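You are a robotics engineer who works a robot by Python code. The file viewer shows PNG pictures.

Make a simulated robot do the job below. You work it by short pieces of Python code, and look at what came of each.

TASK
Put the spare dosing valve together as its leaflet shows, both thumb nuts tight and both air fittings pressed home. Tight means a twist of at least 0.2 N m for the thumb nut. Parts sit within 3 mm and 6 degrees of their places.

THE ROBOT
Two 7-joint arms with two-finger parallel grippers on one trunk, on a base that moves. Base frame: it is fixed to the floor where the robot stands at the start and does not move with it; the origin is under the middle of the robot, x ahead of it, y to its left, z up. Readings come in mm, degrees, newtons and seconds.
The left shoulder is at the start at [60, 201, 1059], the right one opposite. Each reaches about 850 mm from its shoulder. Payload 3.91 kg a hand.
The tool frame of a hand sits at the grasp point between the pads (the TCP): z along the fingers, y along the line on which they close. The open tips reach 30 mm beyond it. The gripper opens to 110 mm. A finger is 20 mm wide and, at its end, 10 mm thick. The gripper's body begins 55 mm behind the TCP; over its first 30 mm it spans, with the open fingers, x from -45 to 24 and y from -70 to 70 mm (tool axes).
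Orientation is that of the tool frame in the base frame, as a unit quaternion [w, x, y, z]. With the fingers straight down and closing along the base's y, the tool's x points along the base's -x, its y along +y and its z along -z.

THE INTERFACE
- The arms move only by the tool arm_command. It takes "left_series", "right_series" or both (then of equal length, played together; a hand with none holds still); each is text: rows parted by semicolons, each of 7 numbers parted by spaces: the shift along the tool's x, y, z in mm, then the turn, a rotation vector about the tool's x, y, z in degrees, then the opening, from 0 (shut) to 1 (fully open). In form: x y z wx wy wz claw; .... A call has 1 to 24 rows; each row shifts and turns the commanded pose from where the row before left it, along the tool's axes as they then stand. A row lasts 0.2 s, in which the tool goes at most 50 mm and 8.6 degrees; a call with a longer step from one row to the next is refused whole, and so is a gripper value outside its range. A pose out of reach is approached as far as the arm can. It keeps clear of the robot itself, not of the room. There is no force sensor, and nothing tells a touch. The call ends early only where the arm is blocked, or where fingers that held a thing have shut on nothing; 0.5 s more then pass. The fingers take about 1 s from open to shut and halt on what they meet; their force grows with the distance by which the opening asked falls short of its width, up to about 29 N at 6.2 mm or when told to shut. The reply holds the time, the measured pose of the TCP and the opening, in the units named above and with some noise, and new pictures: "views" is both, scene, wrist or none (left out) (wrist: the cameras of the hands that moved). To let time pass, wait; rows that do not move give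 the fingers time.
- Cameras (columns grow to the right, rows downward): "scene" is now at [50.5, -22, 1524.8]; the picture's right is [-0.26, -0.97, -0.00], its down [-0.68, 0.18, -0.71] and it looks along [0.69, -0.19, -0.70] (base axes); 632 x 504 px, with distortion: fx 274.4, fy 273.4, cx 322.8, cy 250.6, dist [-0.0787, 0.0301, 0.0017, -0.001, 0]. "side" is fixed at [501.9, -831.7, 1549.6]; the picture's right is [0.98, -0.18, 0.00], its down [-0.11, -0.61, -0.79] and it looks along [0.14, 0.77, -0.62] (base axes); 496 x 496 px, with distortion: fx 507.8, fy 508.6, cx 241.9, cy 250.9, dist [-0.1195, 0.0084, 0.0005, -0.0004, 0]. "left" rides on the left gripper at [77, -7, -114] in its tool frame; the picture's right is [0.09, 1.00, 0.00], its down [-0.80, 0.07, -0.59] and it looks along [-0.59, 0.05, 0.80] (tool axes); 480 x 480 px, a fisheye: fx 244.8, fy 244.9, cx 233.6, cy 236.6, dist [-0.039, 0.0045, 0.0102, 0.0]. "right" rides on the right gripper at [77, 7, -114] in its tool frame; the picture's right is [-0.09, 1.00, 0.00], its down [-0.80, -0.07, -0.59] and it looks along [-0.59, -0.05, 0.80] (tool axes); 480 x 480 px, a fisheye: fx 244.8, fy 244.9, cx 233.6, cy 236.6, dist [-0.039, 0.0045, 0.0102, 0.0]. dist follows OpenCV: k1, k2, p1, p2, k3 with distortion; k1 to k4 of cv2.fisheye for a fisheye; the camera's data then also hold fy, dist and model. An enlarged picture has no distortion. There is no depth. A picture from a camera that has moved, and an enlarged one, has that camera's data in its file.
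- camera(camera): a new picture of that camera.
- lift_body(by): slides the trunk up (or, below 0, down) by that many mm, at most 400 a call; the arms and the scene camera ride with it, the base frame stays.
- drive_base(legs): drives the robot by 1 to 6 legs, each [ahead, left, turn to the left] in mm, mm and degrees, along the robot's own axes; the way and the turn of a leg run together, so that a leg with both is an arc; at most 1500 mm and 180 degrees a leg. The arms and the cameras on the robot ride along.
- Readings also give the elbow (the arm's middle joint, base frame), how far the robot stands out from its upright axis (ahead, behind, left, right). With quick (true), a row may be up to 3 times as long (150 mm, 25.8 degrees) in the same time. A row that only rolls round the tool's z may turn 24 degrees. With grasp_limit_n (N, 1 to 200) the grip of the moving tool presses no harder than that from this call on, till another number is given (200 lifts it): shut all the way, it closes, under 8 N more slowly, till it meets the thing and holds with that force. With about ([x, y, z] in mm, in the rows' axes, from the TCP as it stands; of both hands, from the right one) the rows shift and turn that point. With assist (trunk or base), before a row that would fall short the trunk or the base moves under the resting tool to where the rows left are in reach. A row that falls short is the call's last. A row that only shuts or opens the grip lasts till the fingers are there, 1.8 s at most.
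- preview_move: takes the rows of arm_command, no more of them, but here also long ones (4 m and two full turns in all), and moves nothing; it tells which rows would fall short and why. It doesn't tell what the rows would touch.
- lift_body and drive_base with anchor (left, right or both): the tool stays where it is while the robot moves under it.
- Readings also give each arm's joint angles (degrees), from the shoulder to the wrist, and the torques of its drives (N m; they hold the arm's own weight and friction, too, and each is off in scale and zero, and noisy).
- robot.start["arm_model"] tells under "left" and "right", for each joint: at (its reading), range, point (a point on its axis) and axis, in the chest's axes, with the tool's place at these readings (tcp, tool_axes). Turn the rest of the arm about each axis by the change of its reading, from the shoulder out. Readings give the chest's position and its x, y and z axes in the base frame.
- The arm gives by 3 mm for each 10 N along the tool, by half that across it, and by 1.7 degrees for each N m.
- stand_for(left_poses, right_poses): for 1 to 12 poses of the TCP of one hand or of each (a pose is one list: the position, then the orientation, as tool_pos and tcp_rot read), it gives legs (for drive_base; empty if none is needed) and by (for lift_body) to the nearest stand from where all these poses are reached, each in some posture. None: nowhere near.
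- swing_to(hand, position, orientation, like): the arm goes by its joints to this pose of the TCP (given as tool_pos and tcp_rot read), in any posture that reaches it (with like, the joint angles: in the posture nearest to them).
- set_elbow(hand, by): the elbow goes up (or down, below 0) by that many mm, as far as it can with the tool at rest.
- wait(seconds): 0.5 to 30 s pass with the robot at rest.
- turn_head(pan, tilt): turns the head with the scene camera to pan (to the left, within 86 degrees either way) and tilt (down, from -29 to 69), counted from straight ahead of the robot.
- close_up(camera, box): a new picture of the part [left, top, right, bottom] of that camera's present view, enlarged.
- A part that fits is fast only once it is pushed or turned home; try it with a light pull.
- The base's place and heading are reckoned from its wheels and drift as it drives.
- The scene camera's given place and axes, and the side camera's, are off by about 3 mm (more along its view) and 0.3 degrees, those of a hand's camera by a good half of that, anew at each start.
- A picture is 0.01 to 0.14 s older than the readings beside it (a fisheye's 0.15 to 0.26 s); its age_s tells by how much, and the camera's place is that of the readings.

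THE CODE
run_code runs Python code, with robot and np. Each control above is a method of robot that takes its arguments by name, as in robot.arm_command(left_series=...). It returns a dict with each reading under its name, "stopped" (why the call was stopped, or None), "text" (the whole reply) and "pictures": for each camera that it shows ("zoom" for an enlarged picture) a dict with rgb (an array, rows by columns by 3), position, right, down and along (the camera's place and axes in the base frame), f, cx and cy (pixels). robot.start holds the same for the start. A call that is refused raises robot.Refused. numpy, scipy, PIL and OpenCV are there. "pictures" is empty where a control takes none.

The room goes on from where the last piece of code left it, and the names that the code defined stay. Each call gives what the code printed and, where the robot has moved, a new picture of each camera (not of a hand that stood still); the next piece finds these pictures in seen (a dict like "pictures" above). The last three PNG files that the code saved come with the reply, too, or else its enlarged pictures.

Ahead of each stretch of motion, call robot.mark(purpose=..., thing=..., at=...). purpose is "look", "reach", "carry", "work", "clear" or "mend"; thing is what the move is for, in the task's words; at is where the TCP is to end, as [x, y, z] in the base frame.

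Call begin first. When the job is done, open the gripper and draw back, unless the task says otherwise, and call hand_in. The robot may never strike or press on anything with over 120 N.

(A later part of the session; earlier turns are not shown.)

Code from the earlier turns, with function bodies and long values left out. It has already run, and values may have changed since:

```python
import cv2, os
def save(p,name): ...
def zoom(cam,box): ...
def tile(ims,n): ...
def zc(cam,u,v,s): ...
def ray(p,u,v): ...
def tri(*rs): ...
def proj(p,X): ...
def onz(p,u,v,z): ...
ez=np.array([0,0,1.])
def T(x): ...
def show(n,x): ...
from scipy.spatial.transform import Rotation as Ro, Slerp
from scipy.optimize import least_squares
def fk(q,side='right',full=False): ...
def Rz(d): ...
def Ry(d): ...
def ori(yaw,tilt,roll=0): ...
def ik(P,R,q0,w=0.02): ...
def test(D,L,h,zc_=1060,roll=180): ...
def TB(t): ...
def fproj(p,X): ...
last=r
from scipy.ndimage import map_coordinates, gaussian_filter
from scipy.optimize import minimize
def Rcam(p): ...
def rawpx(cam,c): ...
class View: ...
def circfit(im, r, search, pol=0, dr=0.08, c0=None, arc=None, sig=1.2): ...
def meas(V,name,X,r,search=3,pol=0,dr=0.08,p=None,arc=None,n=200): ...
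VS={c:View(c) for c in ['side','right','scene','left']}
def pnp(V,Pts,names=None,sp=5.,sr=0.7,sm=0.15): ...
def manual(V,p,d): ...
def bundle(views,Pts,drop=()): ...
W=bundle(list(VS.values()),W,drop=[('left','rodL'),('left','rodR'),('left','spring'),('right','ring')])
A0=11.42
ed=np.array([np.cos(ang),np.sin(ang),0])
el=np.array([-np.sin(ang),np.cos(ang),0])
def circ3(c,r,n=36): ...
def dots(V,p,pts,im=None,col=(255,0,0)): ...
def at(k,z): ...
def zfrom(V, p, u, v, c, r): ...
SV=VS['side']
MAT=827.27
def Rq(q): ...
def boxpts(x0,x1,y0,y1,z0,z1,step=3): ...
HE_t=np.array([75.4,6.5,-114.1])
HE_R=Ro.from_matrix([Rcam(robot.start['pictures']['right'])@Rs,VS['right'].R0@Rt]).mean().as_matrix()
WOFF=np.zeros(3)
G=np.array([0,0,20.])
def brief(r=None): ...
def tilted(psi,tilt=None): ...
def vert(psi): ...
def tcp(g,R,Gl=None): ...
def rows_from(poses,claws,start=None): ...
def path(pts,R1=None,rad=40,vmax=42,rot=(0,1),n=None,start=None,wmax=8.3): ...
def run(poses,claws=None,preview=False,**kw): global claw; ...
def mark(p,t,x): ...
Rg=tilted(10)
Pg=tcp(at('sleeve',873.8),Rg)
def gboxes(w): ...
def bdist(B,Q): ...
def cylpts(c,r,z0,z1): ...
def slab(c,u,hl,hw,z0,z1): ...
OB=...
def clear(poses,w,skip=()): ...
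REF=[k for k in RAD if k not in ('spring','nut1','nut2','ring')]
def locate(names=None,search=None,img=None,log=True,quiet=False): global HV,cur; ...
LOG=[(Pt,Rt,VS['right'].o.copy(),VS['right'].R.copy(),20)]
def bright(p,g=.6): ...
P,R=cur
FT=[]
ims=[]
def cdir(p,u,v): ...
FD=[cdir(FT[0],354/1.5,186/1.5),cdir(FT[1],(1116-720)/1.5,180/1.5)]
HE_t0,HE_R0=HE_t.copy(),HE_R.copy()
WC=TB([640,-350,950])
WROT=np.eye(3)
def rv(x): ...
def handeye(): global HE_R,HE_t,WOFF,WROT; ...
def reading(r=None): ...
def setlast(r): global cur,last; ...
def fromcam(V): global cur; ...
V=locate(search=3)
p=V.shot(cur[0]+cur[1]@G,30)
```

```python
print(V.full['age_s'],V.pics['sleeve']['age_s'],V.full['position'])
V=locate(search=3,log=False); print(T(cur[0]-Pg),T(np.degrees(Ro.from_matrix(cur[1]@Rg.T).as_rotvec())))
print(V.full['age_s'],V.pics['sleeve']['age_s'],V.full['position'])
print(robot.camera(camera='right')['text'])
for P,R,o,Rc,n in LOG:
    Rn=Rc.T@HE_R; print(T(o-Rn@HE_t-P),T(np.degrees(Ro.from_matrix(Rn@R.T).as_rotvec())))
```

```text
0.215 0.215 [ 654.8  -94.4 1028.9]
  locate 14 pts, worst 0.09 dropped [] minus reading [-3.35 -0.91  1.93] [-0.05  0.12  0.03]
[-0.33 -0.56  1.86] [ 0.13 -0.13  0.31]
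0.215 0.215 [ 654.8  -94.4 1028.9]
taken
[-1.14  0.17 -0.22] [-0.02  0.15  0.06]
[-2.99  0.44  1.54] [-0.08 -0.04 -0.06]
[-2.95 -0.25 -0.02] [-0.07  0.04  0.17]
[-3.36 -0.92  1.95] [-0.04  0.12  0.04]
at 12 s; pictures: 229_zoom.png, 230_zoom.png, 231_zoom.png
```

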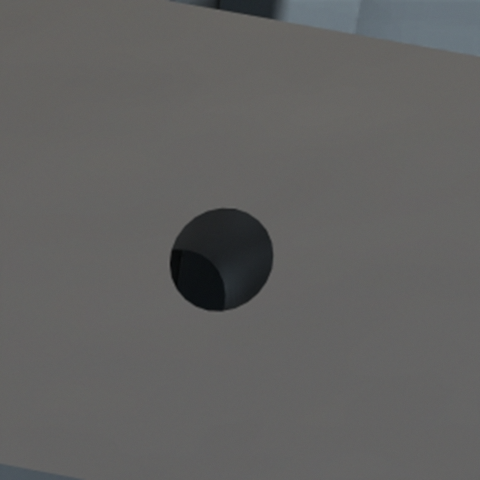

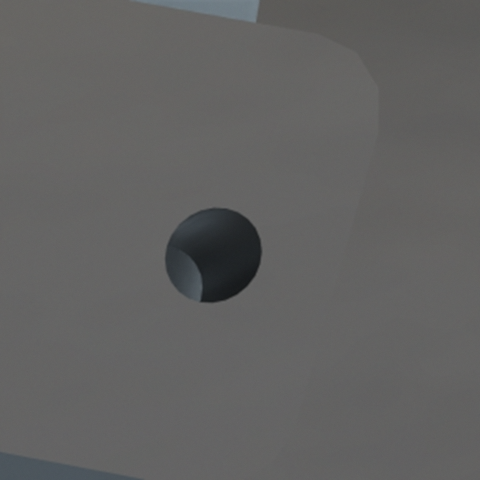

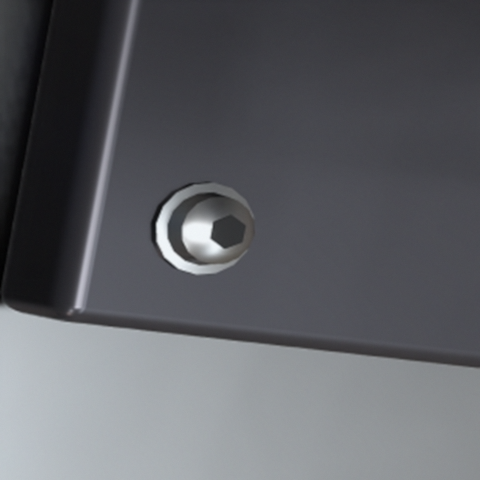

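```python
REF.remove('sleeve')
run([cur],0.0)
V=locate(search=3); print(T(cur[0]-Pg),T(np.degrees(Ro.from_matrix(cur[1]@Rg.T).as_rotvec())))
Y,rr,sc,im=meas(V,'held',W['sleeve'],7.45,search=1.5,pol=1,dr=.03); print(T(Y-W['sleeve']),rr,'in tool',(Y-cur[0])@cur[1])
p=V.shot(cur[0]+cur[1]@G,30); save(tile([bright(p),im],2),'b.png')
```

```text
t 12.9 stopped None pos [649.2, -87.9, 890.6] w 22.9 q [8.3, 22.9, 27.8, 105.1, -69.9, 58.3, -92.7] tau [-4.21, -7.8, 3.68, -3.72, -0.58, -0.06, 0.04] chest z 908.7 elbow [ 454. -514. 1193.]
  off target [ 0.22  0.92 -1.79]
  locate 13 pts, worst 0.09 dropped [] minus reading [-3.78 -0.49  1.67] [0.06 0.06 0.04]
[-1.07 -0.18  1.7 ] [-0.12 -0.19  0.33]
[0.   0.04 0.  ] 7.424512850609498 in tool [-0.8  -0.01 23.13]
at 13 s; pictures: scene, right, side, b.png
```

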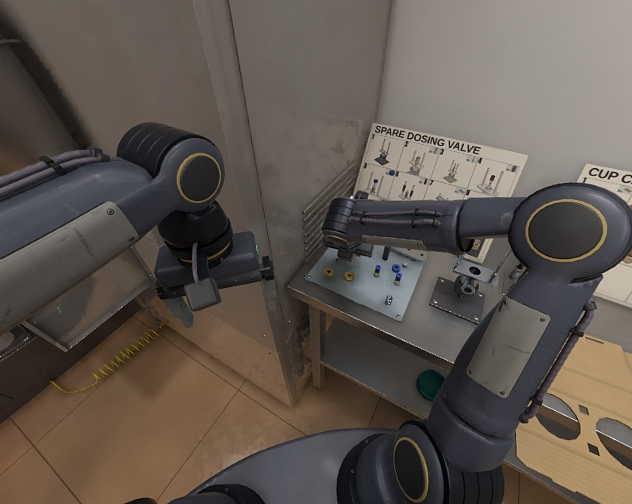

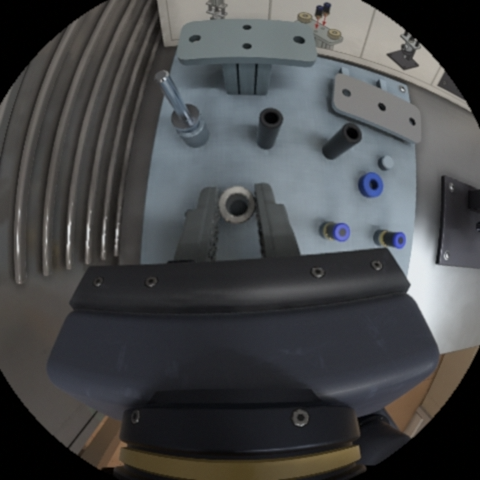

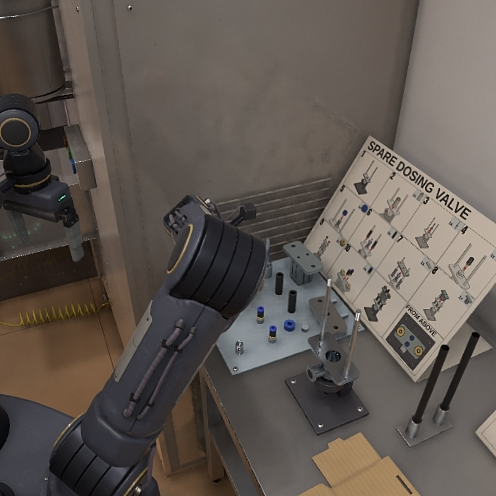

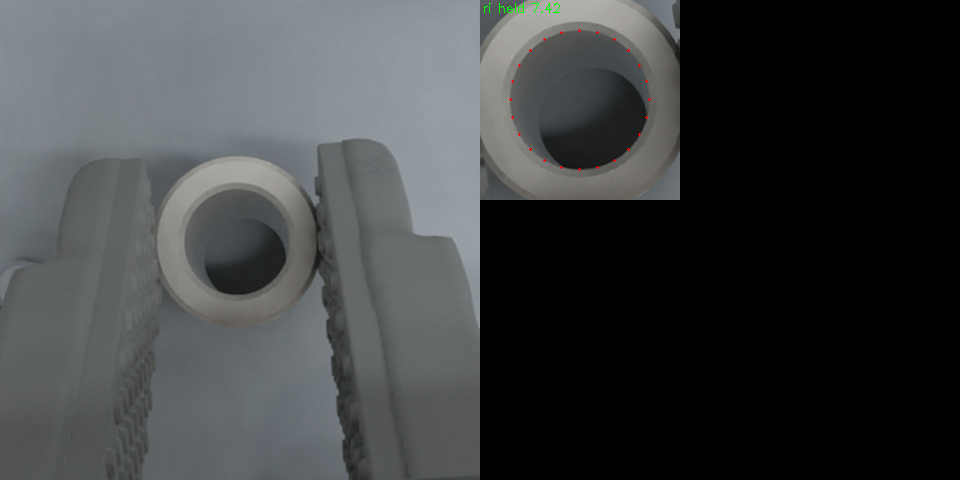

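```python
def hold(name,top,length,r):
    global H
    P,R=cur; H=dict(name=name,top=(top-P)@R,ax=ez@R,L=length,r=r); OB.pop(name,None)
def heldpts():
    a=H['ax']; u=np.cross(a,[0,1,0]); u/=np.linalg.norm(u); v=np.cross(a,u); t=np.linspace(0,2*np.pi,16,endpoint=False)
    return np.vstack([H['top']-a*s+H['r']*(np.outer(np.cos(t),u)+np.outer(np.sin(t),v)) for s in np.linspace(0,H['L'],8)])
from scipy.spatial import cKDTree
def fine(poses,k=4):
    out=[]; P,R=cur
    for P2,R2 in poses:
        w=Ro.from_matrix(R.T@R2).as_rotvec(); out+=[(P+(P2-P)*t,R@Ro.from_rotvec(w*t).as_matrix()) for t in np.arange(1,k+1)/k]; P,R=P2,R2
    return out
def clearheld(poses,pts=None):
    pts=heldpts() if pts is None else pts; A=np.vstack([pts@R.T+P for P,R in fine(poses)]); tr=cKDTree(A)
    print('  load clearance',{k:round(float(v),1) for k,v in sorted({k:tr.query(v)[0].min() for k,v in OB.items()}.items(),key=lambda kv:kv[1])[:5]})
def place(bottom,R): return np.asarray(bottom,float)-R@(H['top']-H['ax']*H['L'])
hold('sleeve',Y,Y[2]-MAT,12)
Rv=tilted(0); Pv=place(at('bore',932.17+7),Rv); P=cur[0]
ps_=path([P+[0,0,85],Pv-55*ed+20*el+[0,0,8],Pv-35*ed+[0,0,5],Pv],Rv,rad=45,rot=(.1,.7))
clear(fine(ps_),24); clearheld(ps_); print(len(ps_))
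run(ps_,preview=True)
```

```text
clearance {'rodR': 4.9, 'rodL': 5.2, 'peg1': 30.5, 'sp1': 36.1, 'mat': 37.7, 'flange': 41.4}
  load clearance {'flange': 6.9, 'port': 16.8, 'rodR': 21.9, 'rodL': 22.1, 'peg1': 22.8}
12
12 every row is in reach
at 13 s; pictures: scene, side
```

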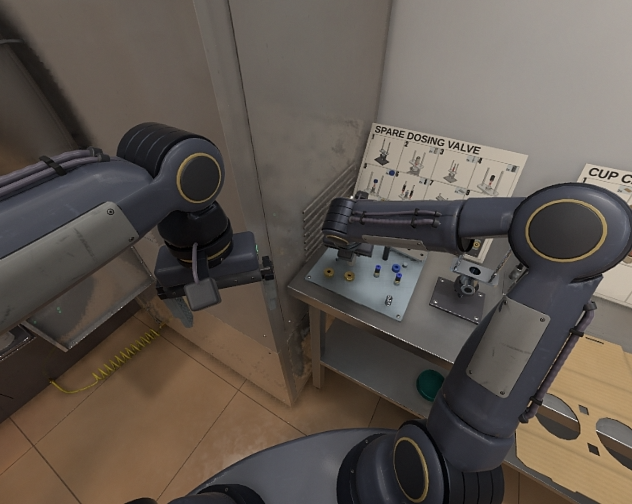

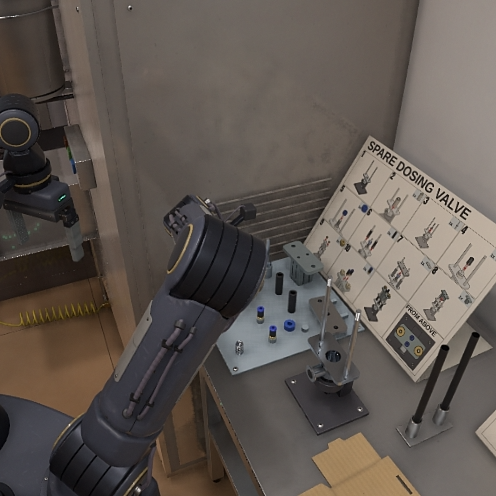

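```python
ps_=path([P+[0,0,85],Pv-50*ed+35*el+[0,0,8],Pv-30*ed+[0,0,5]],Rv,rad=45,rot=(.1,.8))
clear(fine(ps_),24); clearheld(ps_)
mark('carry','sleeve',Pv-[0,0,40]); run(ps_)
V=locate(search=4,img='a.png'); print(T(cur[0]-ps_[-1][0]))
def heldcirc(s,r,pol=1,search=1.5,dr=.03,arc=None):
    P,R=cur; X=P+R@(H['top']-H['ax']*s)
    Y,rr,sc,im=meas(HV,'held',X,r,search=search,pol=pol,dr=dr,arc=arc,n=300); print('  held circle at',s,'shift',T(Y-X),'r',round(rr,2)); HV.obs.pop('held'); return Y,im
Y1,i1=heldcirc(0,7.45); Y2,i2=heldcirc(H['L'],7.45,pol=0,search=2.5)
p=V.shot(cur[0]+cur[1]@G+15*ed,50); P,R=cur
ps=SV.shot(W['bore']+[0,0,25]-15*ed,55)
save(tile([bright(p),i1,i2,dots(SV,ps,heldpts()[[*range(16),*range(112,128)]]@R.T+P)],2),'b.png')
```

```text
clearance {'rodL': 18.9, 'rodR': 19.3, 'peg1': 30.5, 'sp1': 36.1, 'mat': 37.7, 'fit1': 43.1}
  load clearance {'flange': 11.9, 'port': 19.2, 'peg1': 22.8, 'rodL': 27.3, 'rodR': 32.4}
t: 15.4
left_tool_pos: [304.0, -109.7, 1051.2]
left_tcp_rot: [0.0, -0.469, 0.883, -0.001]
left_grip_width: 109.9
left_joint angles: [-48.6, 9.0, -1.6, 91.7, -13.3, 94.1, 47.8]
left_joint torques: [-2.4, -4.82, 1.7, -6.69, 0.03, 0.06, 0.01]
left_elbow: [-5.6, -153.0, 1234.4]
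right_tool_pos: [679.2, -344.1, 1007.9]
right_tcp_rot: [-0.029, 0.954, 0.091, 0.283]
right_grip_width: 0.0
right_joint angles: [19.4, -23.3, 9.6, 116.1, -38.1, 57.2, -136.6]
right_joint torques: [-1.03, -0.89, 2.26, -5.06, -0.5, -0.36, 0.07]
right_elbow: [355.2, -592.5, 1213.7]
right joints allow a turn about the tool's z of: [340.0, -40.0]
trunk travel left (down, up): [-352.0, 238.0]
robot x, y, heading: [174.0, -390.3, 56.2]
stands out: [357.0, 287.0, 353.0, 427.0]
chest position: [172.6, -388.7, 908.7]
chest axes: [[0.5606, 0.8281, -0.0007], [-0.8281, 0.5606, 0.0004], [0.0007, 0.0003, 1.0]]
head pan, tilt: [-15.1, 44.5]
stopped in row 10 (right hand): the held thing left the tool; the commanded pose is now the measured one
t 15.4 stopped stopped in row 10 (right hand): the held thing left the tool; the commanded pose is now the measured one pos [679.2, -344.1, 1007.9] w 0.0 q [19.4, -23.3, 9.6, 116.1, -38.1, 57.2, -136.6] tau [-1.03, -0.89, 2.26, -5.06, -0.5, -0.36, 0.07] chest z 908.7 elbow [ 231. -651. 1214.]
  off target [-10.55  23.06  -0.95]
  locate 17 pts, worst 0.16 dropped [] minus reading [-5.03  0.87  0.36] [-0.01 -0.04  0.14]
[-13.12  23.77  -0.95]
  held circle at 0 shift [-1.48 -1.46  0.  ] r 7.47
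  held circle at 45.20055452601321 shift [-1.64 -0.14  0.  ] r 7.66
at 16 s; pictures: scene, right, side, a.png, b.png
```

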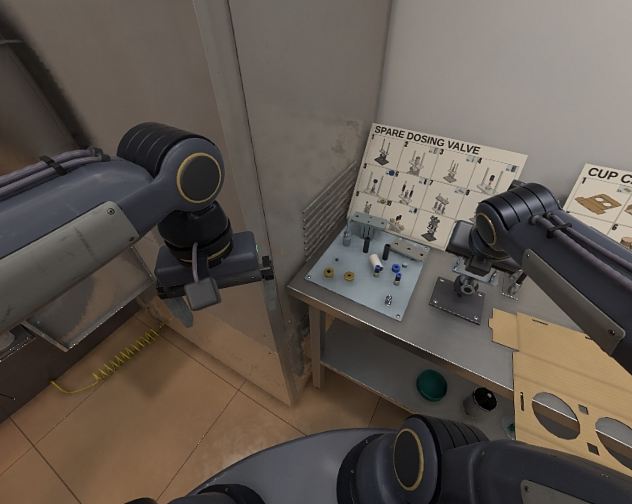

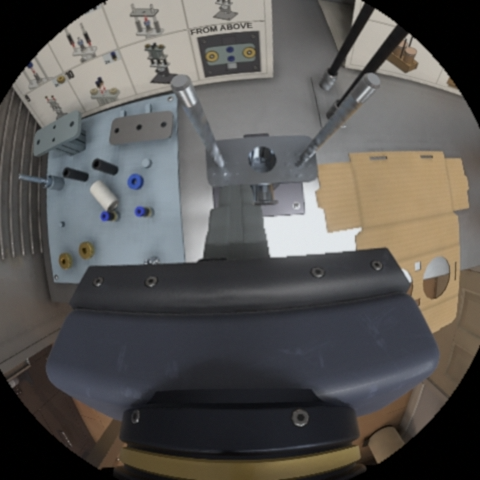

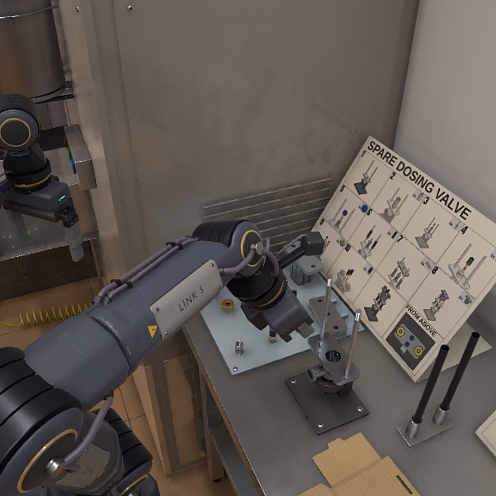

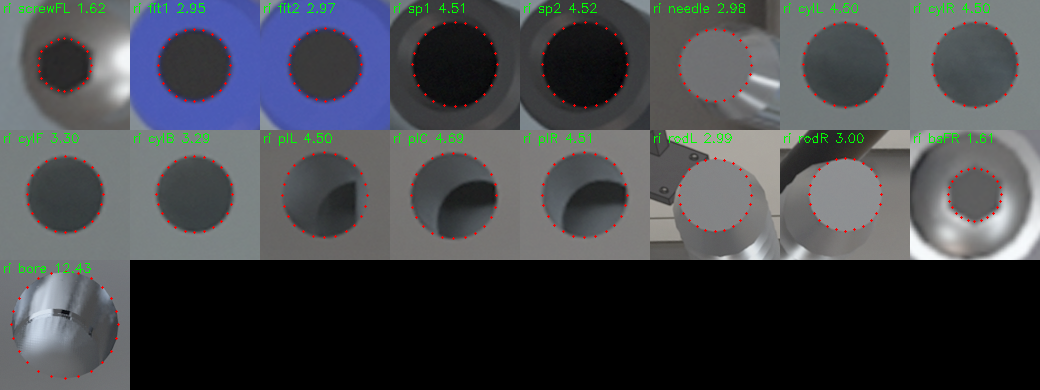

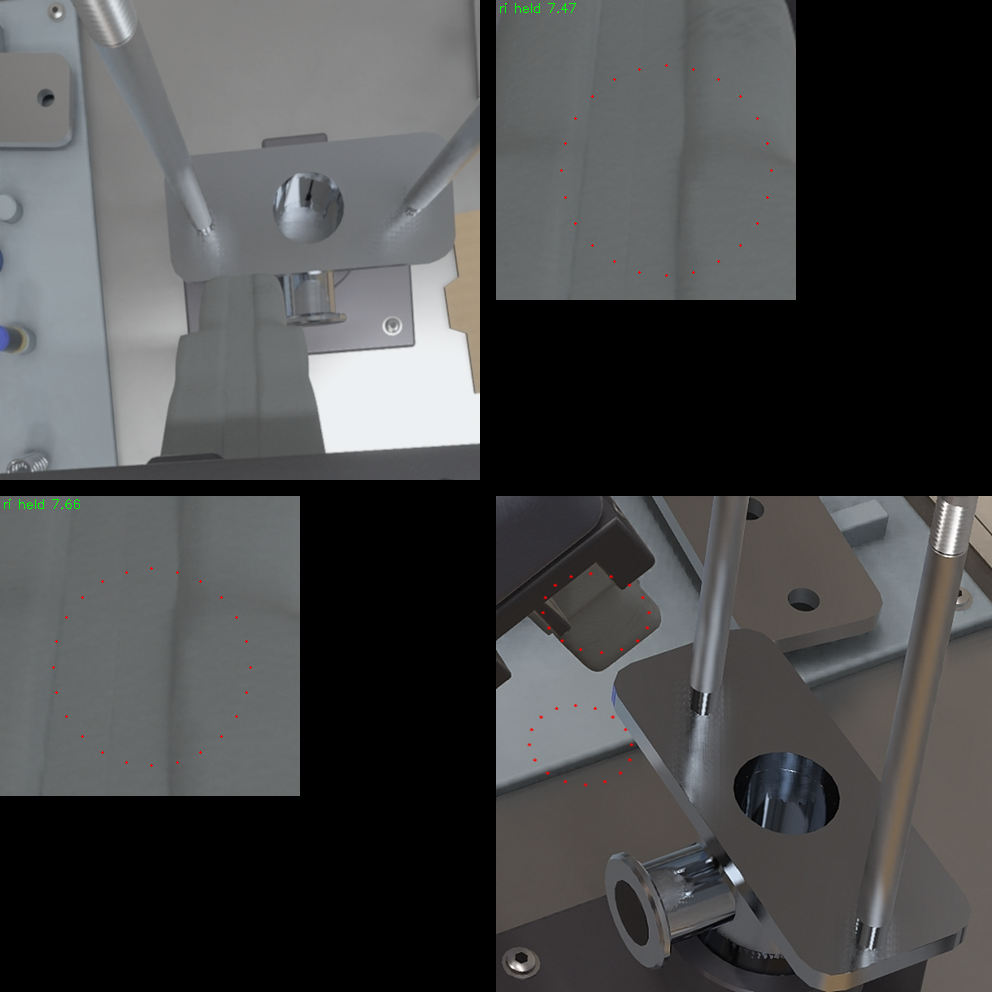

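```python
X=TB([640,-275,840])
p0=V.shot(X,55)
setlast(robot.wait(seconds=1)); brief()
V=locate(search=3)
CV=View('scene'); CV.o=CV.o0+(VS['scene'].o-VS['scene'].o0); CV.R=CV.R0@VS['scene'].R0.T@VS['scene'].R
LV=View('left'); LV.o=LV.o0+(VS['left'].o-VS['left'].o0); LV.R=LV.R0@VS['left'].R0.T@VS['left'].R
p1=V.shot(X,55); p2=CV.shot(X,55); p3=LV.shot(X,55); p4=SV.shot(cur[0]+cur[1]@G,35); p5=V.shot(cur[0]+cur[1]@[0,0,10],30)
save(tile([bright(p0,.8),bright(p1,.8),bright(p2,.8),bright(p3,.8),bright(p4),bright(p5)],3),'a.png')
```

```text
t 16.9 stopped None pos [679.1, -343.9, 1007.9] w 0.0 q [19.5, -23.2, 9.7, 116.1, -38.1, 57.3, -136.4] tau [-1.13, -1.31, 1.79, -4.84, -0.42, -0.42, 0.04] chest z 909.1 elbow [ 231. -651. 1214.]
  locate 17 pts, worst 0.16 dropped [] minus reading [-4.99  0.78  0.34] [-0.02 -0.04  0.14]
at 17 s; pictures: scene, side, a.png
```

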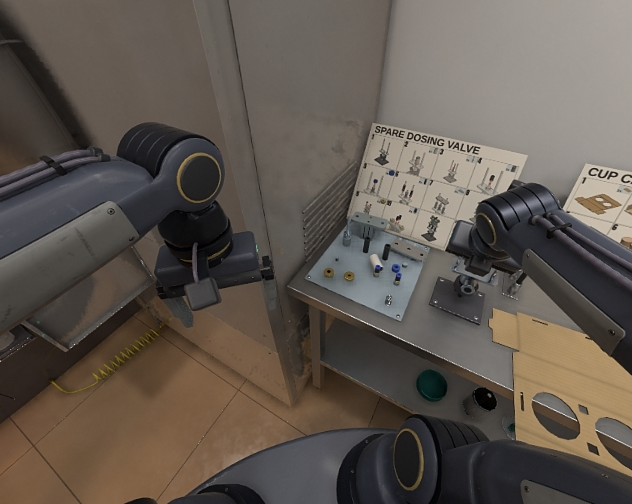

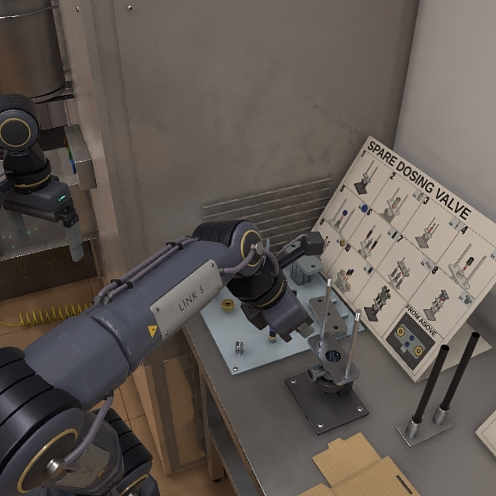

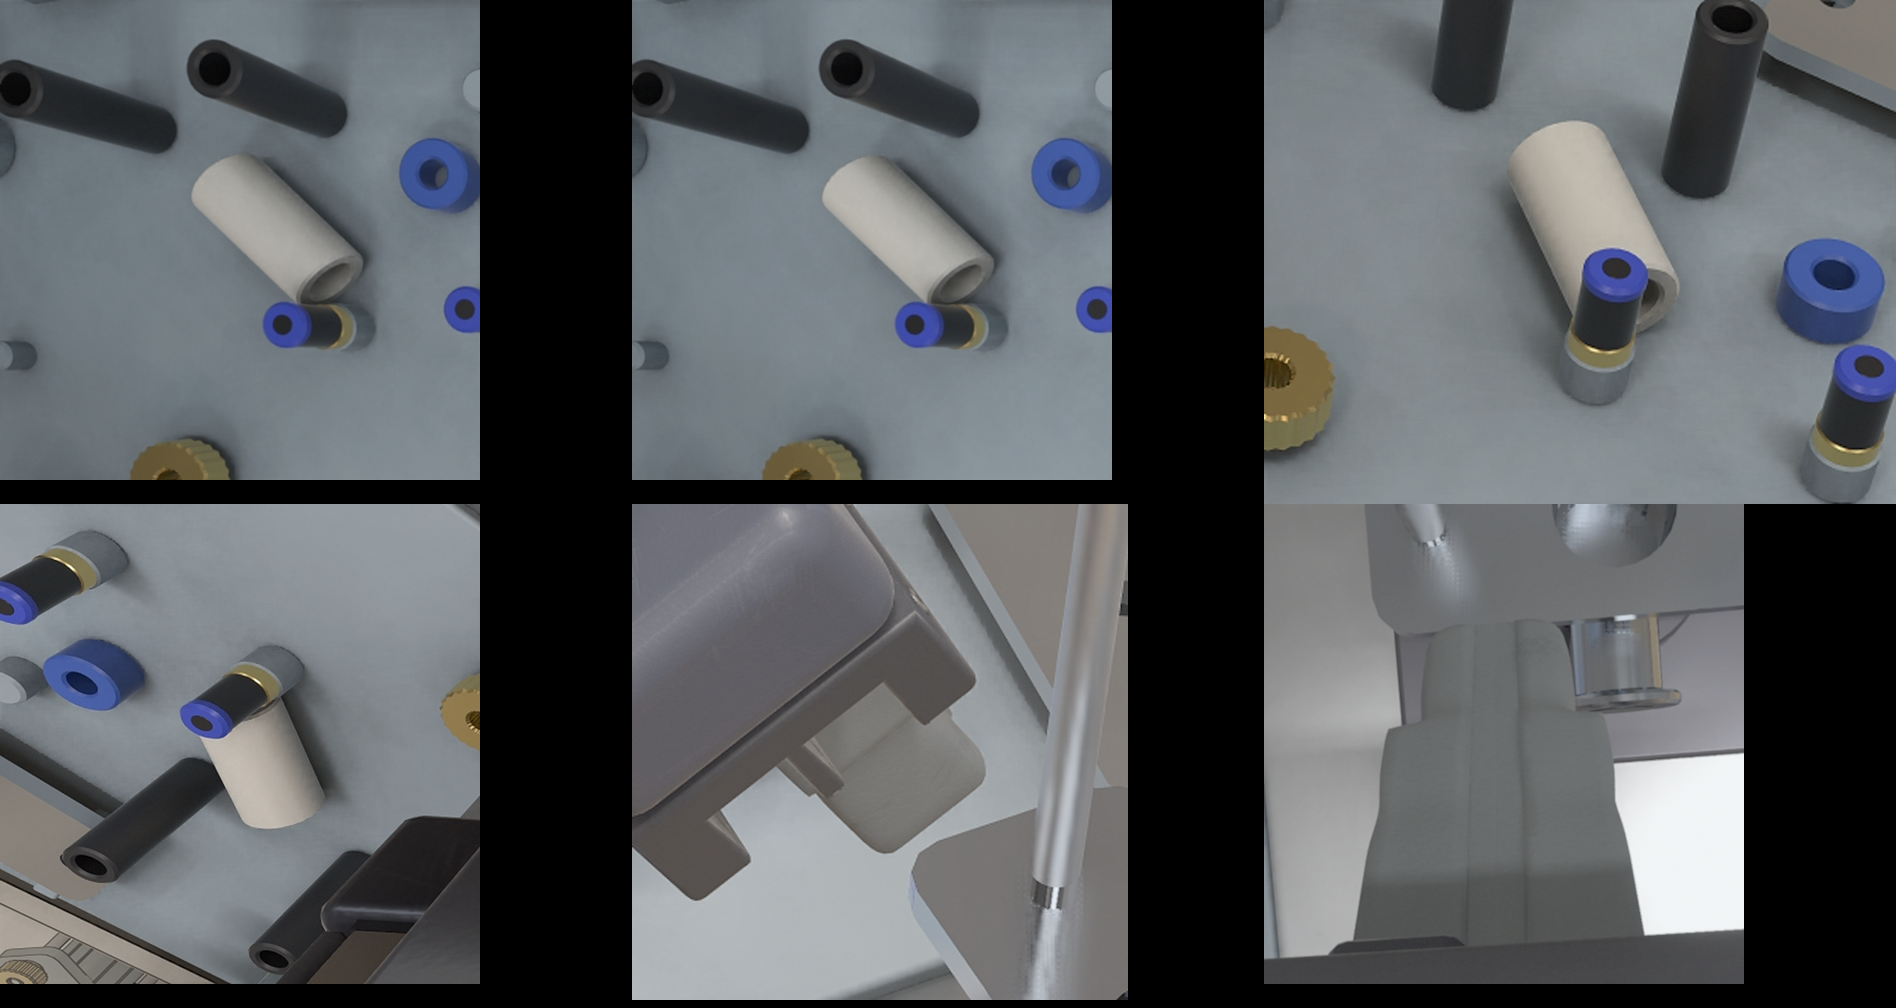

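```python
ZS=MAT+12
def cylsil(V,p,c,a,r,L):
    u=np.cross(a,ez); u/=np.linalg.norm(u); v=np.cross(a,u); t=np.linspace(0,2*np.pi,72,endpoint=False); ring=np.outer(np.cos(t),u)+np.outer(np.sin(t),v)
    pts=np.vstack([c+s*a*(L/2-d)+(r-e)*ring for s in (1,-1) for d,e in ((0,.8),(.8,0))])
    return cv2.convexHull(V.px(p,pts).astype(np.float32))[:,0]
def whitemask(p):
    im=cv2.GaussianBlur(p['rgb'],(0,0),1).astype(int); m=((im[...,0]-im[...,2])>0)&(im[...,2]>95)&((im[...,0]-im[...,2])<35)
    n,lab,st,_=cv2.connectedComponentsWithStats(m.astype(np.uint8)); m=(lab==1+st[1:,4].argmax()).astype(np.uint8)
    c=max(cv2.findContours(m,cv2.RETR_EXTERNAL,cv2.CHAIN_APPROX_NONE)[0],key=len)[:,0]; return c[::4].astype(float)
cs=[(V,p1,whitemask(p1))]
def resf(x):
    a=np.cos(np.radians(x[2]))*ed+np.sin(np.radians(x[2]))*el; out=[]
    for Vv,p,c in cs:
        h=cylsil(Vv,p,TB([x[0],x[1],ZS]),a,12,46); out+=[cv2.pointPolygonTest(h,(float(u),float(v)),True) for u,v in c]
    return np.array(out)
x0=np.r_[T(V.onz(p1,908-632,230,ZS))[:2],35]
s=least_squares(resf,x0,loss='cauchy',diff_step=[3e-4,6e-4,5e-3]); print(s.x); SL=TB([s.x[0],s.x[1],ZS]); SLy=s.x[2]; SLa=np.cos(np.radians(SLy))*ed+np.sin(np.radians(SLy))*el; SLn=np.cross(ez,SLa)
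ims=[]
for Vv,p in [(V,p1),(CV,p2),(LV,p3)]:
    im=p['rgb'].copy(); cv2.polylines(im,[cylsil(Vv,p,SL,SLa,12,46).round().astype(np.int32)],True,(255,0,0),1); ims.append(im)
for k in ['fit1','sp1','sp2','ring']: print(k,(W[k]-SL)@SLa,(W[k]-SL)@SLn)
P,R=cur
g=np.vstack([boxpts(*b,step=4) for b in gboxes(0)])@R.T+P
p=SV.shot(P+R@[0,0,-70],120); ims.append(dots(SV,p,g,im=bright(p)))
p=LV.shot(P+R@[0,0,-70],100); ims.append(dots(LV,p,g,im=bright(p)))
p=CV.shot(P+R@[0,0,-70],100); ims.append(dots(CV,p,g,im=bright(p)))
save(tile(ims,3),'a.png')
def q_of(P,R,q0=None):
    Rc=np.array(last['chest axes']).T; q,e=ik(Rc.T@(P-last['chest position']),Rc.T@R,np.array(q0 if q0 is not None else last['right_joint angles'],float)); return q.round(0),round(e,1)
for nm,tl,roll,sgn in [('B',20,0,1),('B',30,0,1),('B',40,0,1),('A',-10,180,-1),('A',-20,180,-1),('A',-30,180,-1)]:
    R=ori(A0+SLy,tl,roll); lowc=R@[10,0,30]; front=R@[-10,0,30]
    for prot in (14,20):
        P=SL+SLa*(sgn*(23-prot)-front@SLa); P[2]=MAT+1.5-lowc[2]
        print(nm,tl,prot,end=''); clear([(P,R),(P,R)],[23,36])
    Ri=tilted(0,90-abs(tl)); print('   pick',q_of(P,R,[8,22,20,100,-50,60,-96 if roll else 60]),'insert',q_of(tcp(at('bore',950),Ri),Ri),q_of(tcp(at('bore',985),Ri),Ri))
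```

```text
[ 647.56 -274.86   37.88]
fit1 -32.7306023530384 6.819028608794894
sp1 59.263295942052025 11.178159630036738
sp2 23.682533033689015 -34.59577188881651
ring -20.290549615311885 -50.50444273390908
B 20 14  clearance {'mat': 1.5, 'fit1': 3.7, 'sp2': 8.2, 'ring': 12.1, 'nut2': 34.4, 'fit2': 34.5}
B 20 20  clearance {'fit1': -0.2, 'mat': 1.5, 'ring': 11.6, 'sp2': 13.8, 'fit2': 28.8, 'nut2': 32.9}
   pick (array([ 12.,  15.,  10., 108., -36.,  41.,  24.]), np.float64(0.0)) insert (array([  34.,  -22.,   10.,  145., -136.,   34.,  -46.]), np.float64(0.0)) (array([  31.,  -27.,   10.,  140., -120.,   29.,  -64.]), np.float64(0.0))
B 30 14  clearance {'fit1': -0.2, 'mat': 1.5, 'sp2': 8.2, 'ring': 10.5, 'fit2': 26.7, 'nut2': 33.5}
B 30 20  clearance {'fit1': -2.6, 'mat': 1.5, 'ring': 10.9, 'sp2': 13.7, 'fit2': 21.5, 'nut2': 32.1}
   pick (array([ 13.,  11.,  10., 116., -48.,  28.,  35.]), np.float64(0.0)) insert (array([  33.,  -24.,   10.,  138., -102.,   25.,  -80.]), np.float64(0.0)) (array([ 30., -28.,  10., 133., -83.,  27., -99.]), np.float64(0.0))
B 40 14  clearance {'fit1': -2.6, 'mat': 1.5, 'sp2': 8.3, 'ring': 8.4, 'fit2': 18.2, 'nut2': 32.7}
B 40 20  clearance {'fit1': -2.8, 'mat': 1.5, 'ring': 9.2, 'fit2': 13.6, 'sp2': 13.8, 'nut2': 31.5}
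   pick (array([ 15.,   9.,  10., 124., -79.,  17.,  65.]), np.float64(0.0)) insert (array([  33.,  -23.,   10.,  131.,  -66.,   27., -116.]), np.float64(0.0)) (array([  30.,  -26.,   10.,  126.,  -55.,   33., -126.]), np.float64(0.0))
A -10 14  clearance {'sp2': -2.5, 'mat': 1.5, 'ring': 14.3, 'fit1': 16.8, 'sp1': 31.4, 'nut2': 41.1}
A -10 20  clearance {'sp2': -6.5, 'mat': 1.5, 'ring': 17.5, 'fit1': 22.7, 'sp1': 25.5, 'cyl': 37.9}
   pick (array([  10.,   34.,   10.,   76.,  -25.,   81., -167.]), np.float64(0.0)) insert (array([  36.,  -15.,   10.,  150., -156.,   52.,  -29.]), np.float64(0.0)) (array([  33.,  -23.,   10.,  146., -146.,   42.,  -38.]), np.float64(0.0))
A -20 14  clearance {'sp2': -6.7, 'mat': 1.5, 'ring': 14.3, 'fit1': 16.8, 'sp1': 21.9, 'needle': 23.1}
A -20 20  clearance {'sp2': -8.4, 'mat': 1.5, 'sp1': 16.5, 'ring': 17.5, 'needle': 22.4, 'fit1': 22.7}
   pick (array([  10.,   41.,   10.,   65.,  -24.,   95., -169.]), np.float64(0.0)) insert (array([  34.,  -22.,   10.,  145., -136.,   34.,  -46.]), np.float64(0.0)) (array([  31.,  -27.,   10.,  140., -120.,   29.,  -64.]), np.float64(0.0))
A -30 14  clearance {'sp2': -8.4, 'mat': 1.5, 'cyl': 6.0, 'needle': 10.0, 'sp1': 12.1, 'ring': 14.3}
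A -30 20  clearance {'sp2': -8.4, 'mat': 1.5, 'needle': 4.8, 'cyl': 6.6, 'sp1': 7.5, 'wall': 15.7}
   pick (array([  10.,   49.,   10.,   54.,  -23.,  108., -170.]), np.float64(0.0)) insert (array([  33.,  -24.,   10.,  138., -102.,   25.,  -80.]), np.float64(0.0)) (array([ 30., -28.,  10., 133., -83.,  27., -99.]), np.float64(0.0))
at 17 s; pictures: a.png
```

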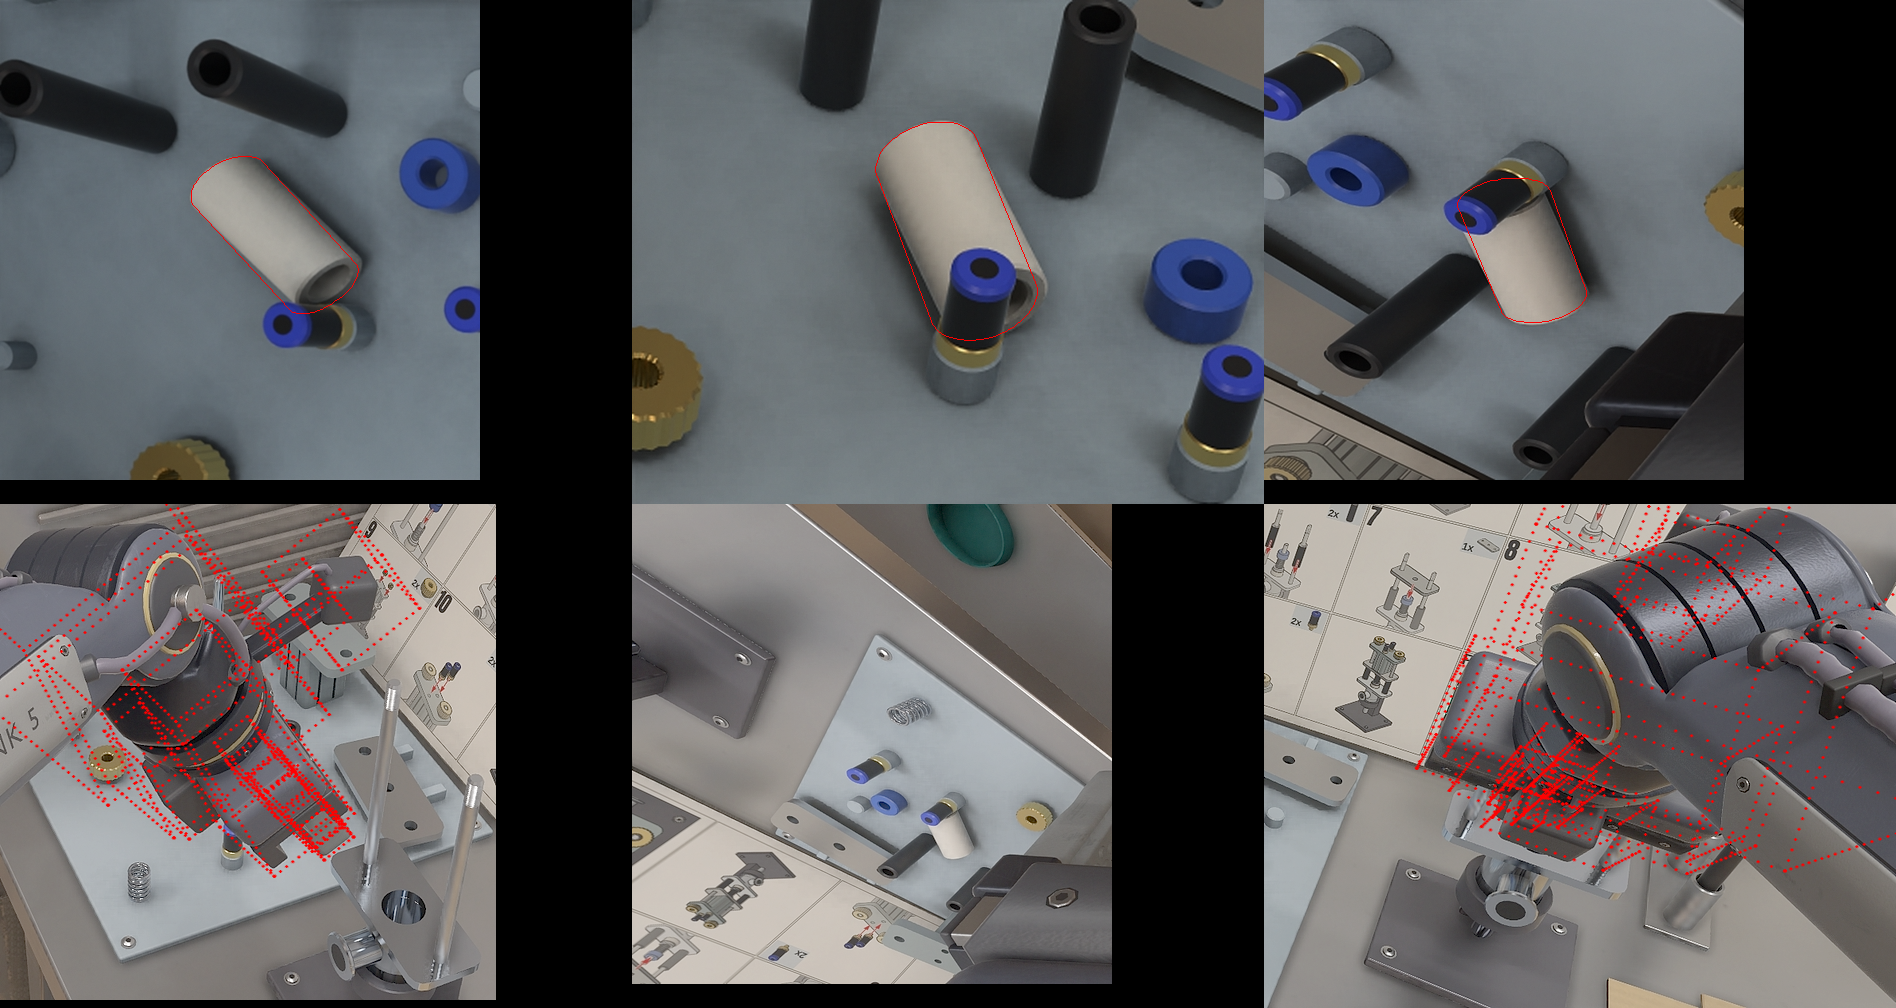

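```python
def gradmag(p):
    I=np.sqrt(p['rgb'].astype(float)+2); return gaussian_filter(I,(1.5,1.5,0),order=(0,1,0)),gaussian_filter(I,(1.5,1.5,0),order=(1,0,0))
def silscore(h,g):
    h=np.vstack([h,h[:1]]); s=np.r_[0,np.cumsum(np.linalg.norm(np.diff(h,axis=0),axis=1))]; t=np.linspace(0,s[-1],200,endpoint=False)
    q=np.stack([np.interp(t,s,h[:,k]) for k in (0,1)],1); d=np.roll(q,-1,0)-np.roll(q,1,0); d/=np.linalg.norm(d,axis=1)[:,None]
    v=np.stack([map_coordinates(g[0][...,k],[q[:,1],q[:,0]],order=1)*d[:,1]-map_coordinates(g[1][...,k],[q[:,1],q[:,0]],order=1)*d[:,0] for k in range(3)],1)
    return np.sqrt(np.linalg.norm(v,axis=1)).mean()
def fitsleeve(vs,x0):
    global SL,SLy,SLa,SLn
    gs=[gradmag(p) for _,p in vs]
    def f(x):
        a=np.cos(np.radians(x[2]))*ed+np.sin(np.radians(x[2]))*el
        return -sum(silscore(cylsil(Vv,p,TB([x[0],x[1],ZS]),a,12,46),g) for (Vv,p),g in zip(vs,gs))
    rs=np.random.RandomState(0); best=min((minimize(f,x,method='Nelder-Mead',options=dict(initial_simplex=np.vstack([x,x+np.diag([.7,.7,1.5])]))) for x in [np.array(x0)+rs.randn(3)*[1,1,2] for _ in range(12)]),key=lambda s:s.fun)
    x=best.x; SL=TB([x[0],x[1],ZS]); SLy=x[2]; SLa=np.cos(np.radians(SLy))*ed+np.sin(np.radians(SLy))*el; SLn=np.cross(ez,SLa); print(x,best.fun); ims=[]
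    for Vv,p in vs:
        im=p['rgb'].copy(); cv2.polylines(im,[cylsil(Vv,p,SL,SLa,12,46).round().astype(np.int32)],True,(255,0,0),1); ims.append(im)
    return ims
ims=fitsleeve([(V,p1),(CV,p2),(LV,p3)],[648.5,-275.5,42]); save(tile(ims,3),'a.png')
for k in ['fit1','sp1','sp2','ring']: print(k,(W[k]-SL)@SLa,(W[k]-SL)@SLn)
for nm,tl,roll,sgn in [('B',10,0,1),('B',15,0,1),('B',20,0,1),('B',25,0,1),('A',0,180,-1),('A',-10,180,-1),('A',-20,180,-1),('A',-25,180,-1)]:
    R=ori(A0+SLy,tl,roll); lowc=R@[10,0,30]; front=R@[-10,0,30]
    for prot in (13,17):
        P=SL+SLa*(sgn*(23-prot)-front@SLa); P[2]=MAT+1.0-lowc[2]
        print(nm,tl,prot,end=''); clear([(P,R),(P,R)],[23,31])
for th in (65,70,75):
    Ri=tilted(0,th); print(th,[q_of(tcp(at('bore',950+dz),Ri),Ri)[0] for dz in (0,50,100,150)])
```

```text
[ 648.42 -275.44   41.89] -2.605342592649531
fit1 -32.430208738784614 10.10346749789076
sp1 59.642993512399755 8.004712152384624
sp2 20.94176237576952 -35.16307913166106
ring -24.038119425903723 -47.95088734186137
B 10 13  clearance {'mat': 1.0, 'sp2': 6.7, 'fit1': 9.0, 'ring': 13.9, 'nut2': 39.3, 'peg2': 40.5}
B 10 17  clearance {'mat': 1.0, 'fit1': 5.1, 'sp2': 9.8, 'ring': 13.0, 'nut2': 38.5, 'peg2': 40.4}
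B 15 13  clearance {'mat': 1.0, 'fit1': 6.2, 'sp2': 6.9, 'ring': 13.1, 'nut2': 38.9, 'peg2': 40.3}
B 15 17  clearance {'mat': 1.0, 'fit1': 2.5, 'sp2': 9.9, 'ring': 12.3, 'fit2': 37.6, 'nut2': 38.2}
B 20 13  clearance {'mat': 1.0, 'fit1': 3.4, 'sp2': 6.7, 'ring': 12.4, 'fit2': 37.7, 'nut2': 38.5}
B 20 17  clearance {'fit1': -0.2, 'mat': 1.0, 'sp2': 9.8, 'ring': 11.7, 'fit2': 33.9, 'nut2': 37.8}
B 25 13  clearance {'fit1': 0.8, 'mat': 1.0, 'sp2': 6.9, 'ring': 11.4, 'fit2': 33.7, 'nut2': 38.2}
B 25 17  clearance {'fit1': -1.9, 'mat': 1.0, 'sp2': 9.9, 'ring': 11.0, 'fit2': 30.1, 'nut2': 37.5}
A 0 13  clearance {'mat': 1.0, 'sp2': 3.3, 'fit1': 15.0, 'ring': 15.5, 'nut2': 40.5, 'peg2': 41.1}
A 0 17  clearance {'sp2': 0.3, 'mat': 1.0, 'ring': 17.5, 'fit1': 19.0, 'sp1': 37.8, 'peg2': 41.8}
A -10 13  clearance {'sp2': -2.3, 'mat': 1.0, 'fit1': 15.0, 'ring': 15.6, 'sp1': 32.9, 'cyl': 40.6}
A -10 17  clearance {'sp2': -4.0, 'mat': 1.0, 'ring': 17.9, 'fit1': 19.0, 'sp1': 29.0, 'cyl': 37.1}
A -20 13  clearance {'sp2': -5.3, 'mat': 1.0, 'fit1': 15.0, 'ring': 15.6, 'needle': 21.9, 'sp1': 23.1}
A -20 17  clearance {'sp2': -5.3, 'mat': 1.0, 'ring': 17.9, 'fit1': 19.0, 'sp1': 19.6, 'needle': 20.8}
A -25 13  clearance {'sp2': -5.3, 'mat': 1.0, 'needle': 12.9, 'fit1': 15.0, 'ring': 15.5, 'sp1': 18.1}
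A -25 17  clearance {'sp2': -5.3, 'mat': 1.0, 'needle': 13.0, 'sp1': 14.7, 'cyl': 16.1, 'ring': 17.8}
65 [array([  33.,  -23.,   10.,  141., -121.,   28.,  -61.]), array([ 29., -29.,  10., 135., -94.,  27., -89.]), array([  24.,  -32.,   10.,  127.,  -74.,   33., -110.]), array([  19.,  -33.,   10.,  119.,  -65.,   41., -122.])]
70 [array([  34.,  -22.,   10.,  145., -136.,   34.,  -46.]), array([  29.,  -29.,   10.,  138., -112.,   28.,  -72.]), array([ 25., -33.,  10., 131., -89.,  30., -96.]), array([  20.,  -34.,   10.,  123.,  -75.,   37., -113.])]
75 [array([  35.,  -19.,   10.,  147., -147.,   42.,  -36.]), array([  30.,  -28.,   10.,  142., -128.,   32.,  -56.]), array([  26.,  -33.,   10.,  135., -105.,   30.,  -80.]), array([  20.,  -34.,   10.,  127.,  -87.,   34., -101.])]
at 17 s; pictures: a.png
```

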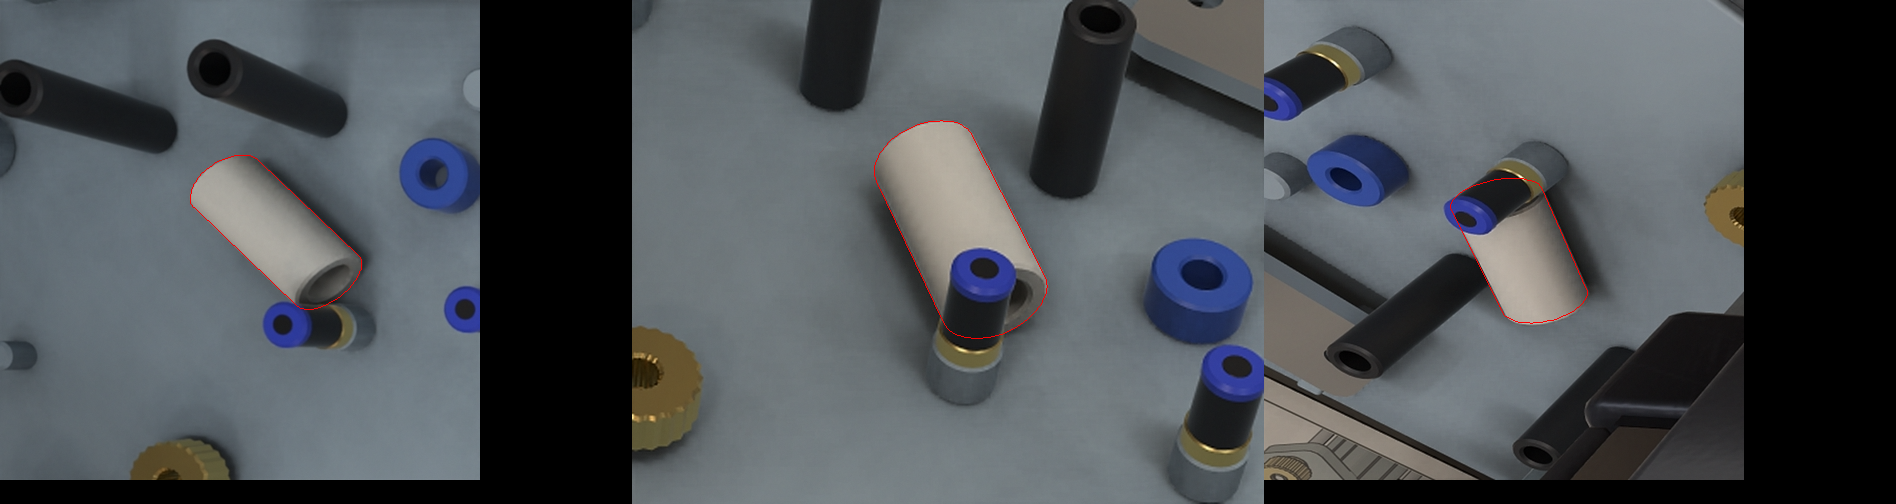

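```python
handeye(); fromcam(V)
Rg=ori(A0+SLy,17,0)
def sleevegrasp(prot=13.5,gap=1.0):
    P=SL+SLa*((23-prot)-(Rg@[-10,0,30])@SLa); P[2]=MAT+gap-(Rg@[10,0,30])[2]; return P
Pg=sleevegrasp(); P=cur[0]
ps_=path([P-25*ed+60*el,Pg+[0,0,105],Pg+[0,0,48]],Rg,rad=50,rot=(.05,.85))
clear(fine(ps_),32); run(ps_,32/110,preview=True)
Ri=tilted(0,73)
seq=[(Pg,Rg),(Pg+[0,0,120],Rg),(tcp(at('bore',975)-35*ed,Ri),Ri),(tcp(at('bore',970),Ri),Ri),(tcp(at('bore',945),Ri),Ri),(tcp(at('bore',955)-40*ed,Ri),Ri)]
run(ps_[2::3]+seq,.3,preview=True)
```

```text
handeye [-1.11 -1.62  0.77 -0.3  -0.08  0.26 -3.41 -0.71  0.69  0.    0.09 -0.16  0.73] rms [0.97 0.51 0.84 0.04 0.07 0.07]
  clearance {'sp2': 7.9, 'fit1': 20.7, 'rodL': 27.6, 'ring': 40.0, 'sp1': 43.1, 'rodR': 46.0}
21 every row is in reach
13 every row is in reach
at 17 s; pictures: scene, side
```

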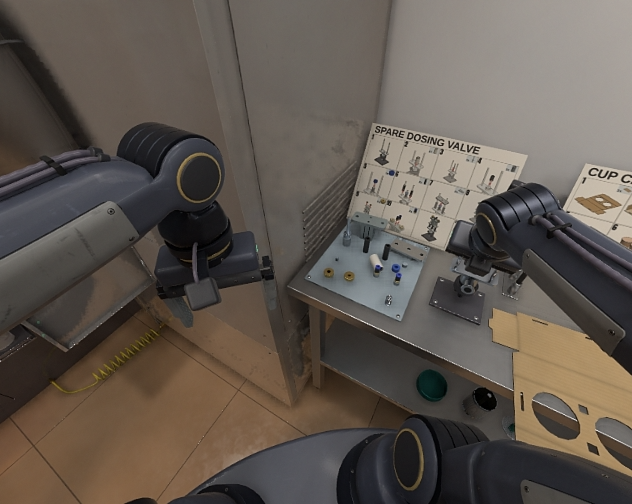

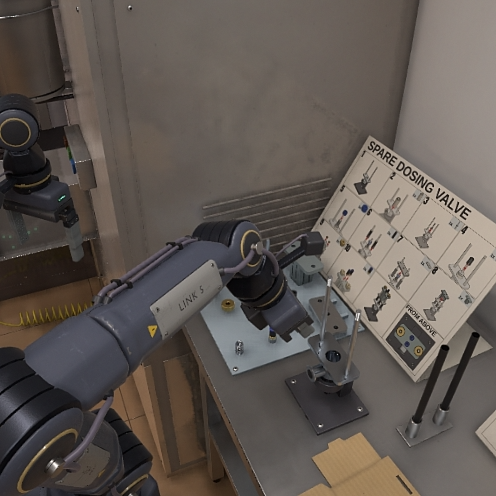

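```python
def err(P,R): print('  pose error',T(cur[0]-P),T(np.degrees(Ro.from_matrix(cur[1]@R.T).as_rotvec())))
ps_=path([P-25*ed+60*el,Pg+[0,0,105],Pg+[0,0,50]],Rg,rad=50,rot=(.05,.85))
mark('mend','sleeve',Pg); run(ps_,31/110)
V=locate(search=4,img='a.png'); err(Pg,Rg)
p=V.shot(SL,50); ims=fitsleeve([(V,p)],[648.4,-275.4,41.9]); save(ims[0],'b.png')
```

```text
t 21.6 stopped None pos [687.8, -148.8, 907.9] w 31.0 q [26.6, 14.6, 29.2, 98.5, -33.6, 55.3, 16.2] tau [-3.61, -7.73, 3.48, -4.07, -0.12, -0.29, 0.01] chest z 908.5 elbow [ 436. -567. 1201.]
  off target [-0.49 -0.73 -1.27]
  locate 7 pts, worst 0.06 dropped [] minus reading [-3.19  1.    2.84] [-0.01  0.08 -0.36]
  pose error [-0.32  0.29 50.86] [0.12 0.09 0.09]
[ 648.44 -275.58   41.8 ] -0.7168785005869489
at 22 s; pictures: scene, right, side, a.png, b.png
```

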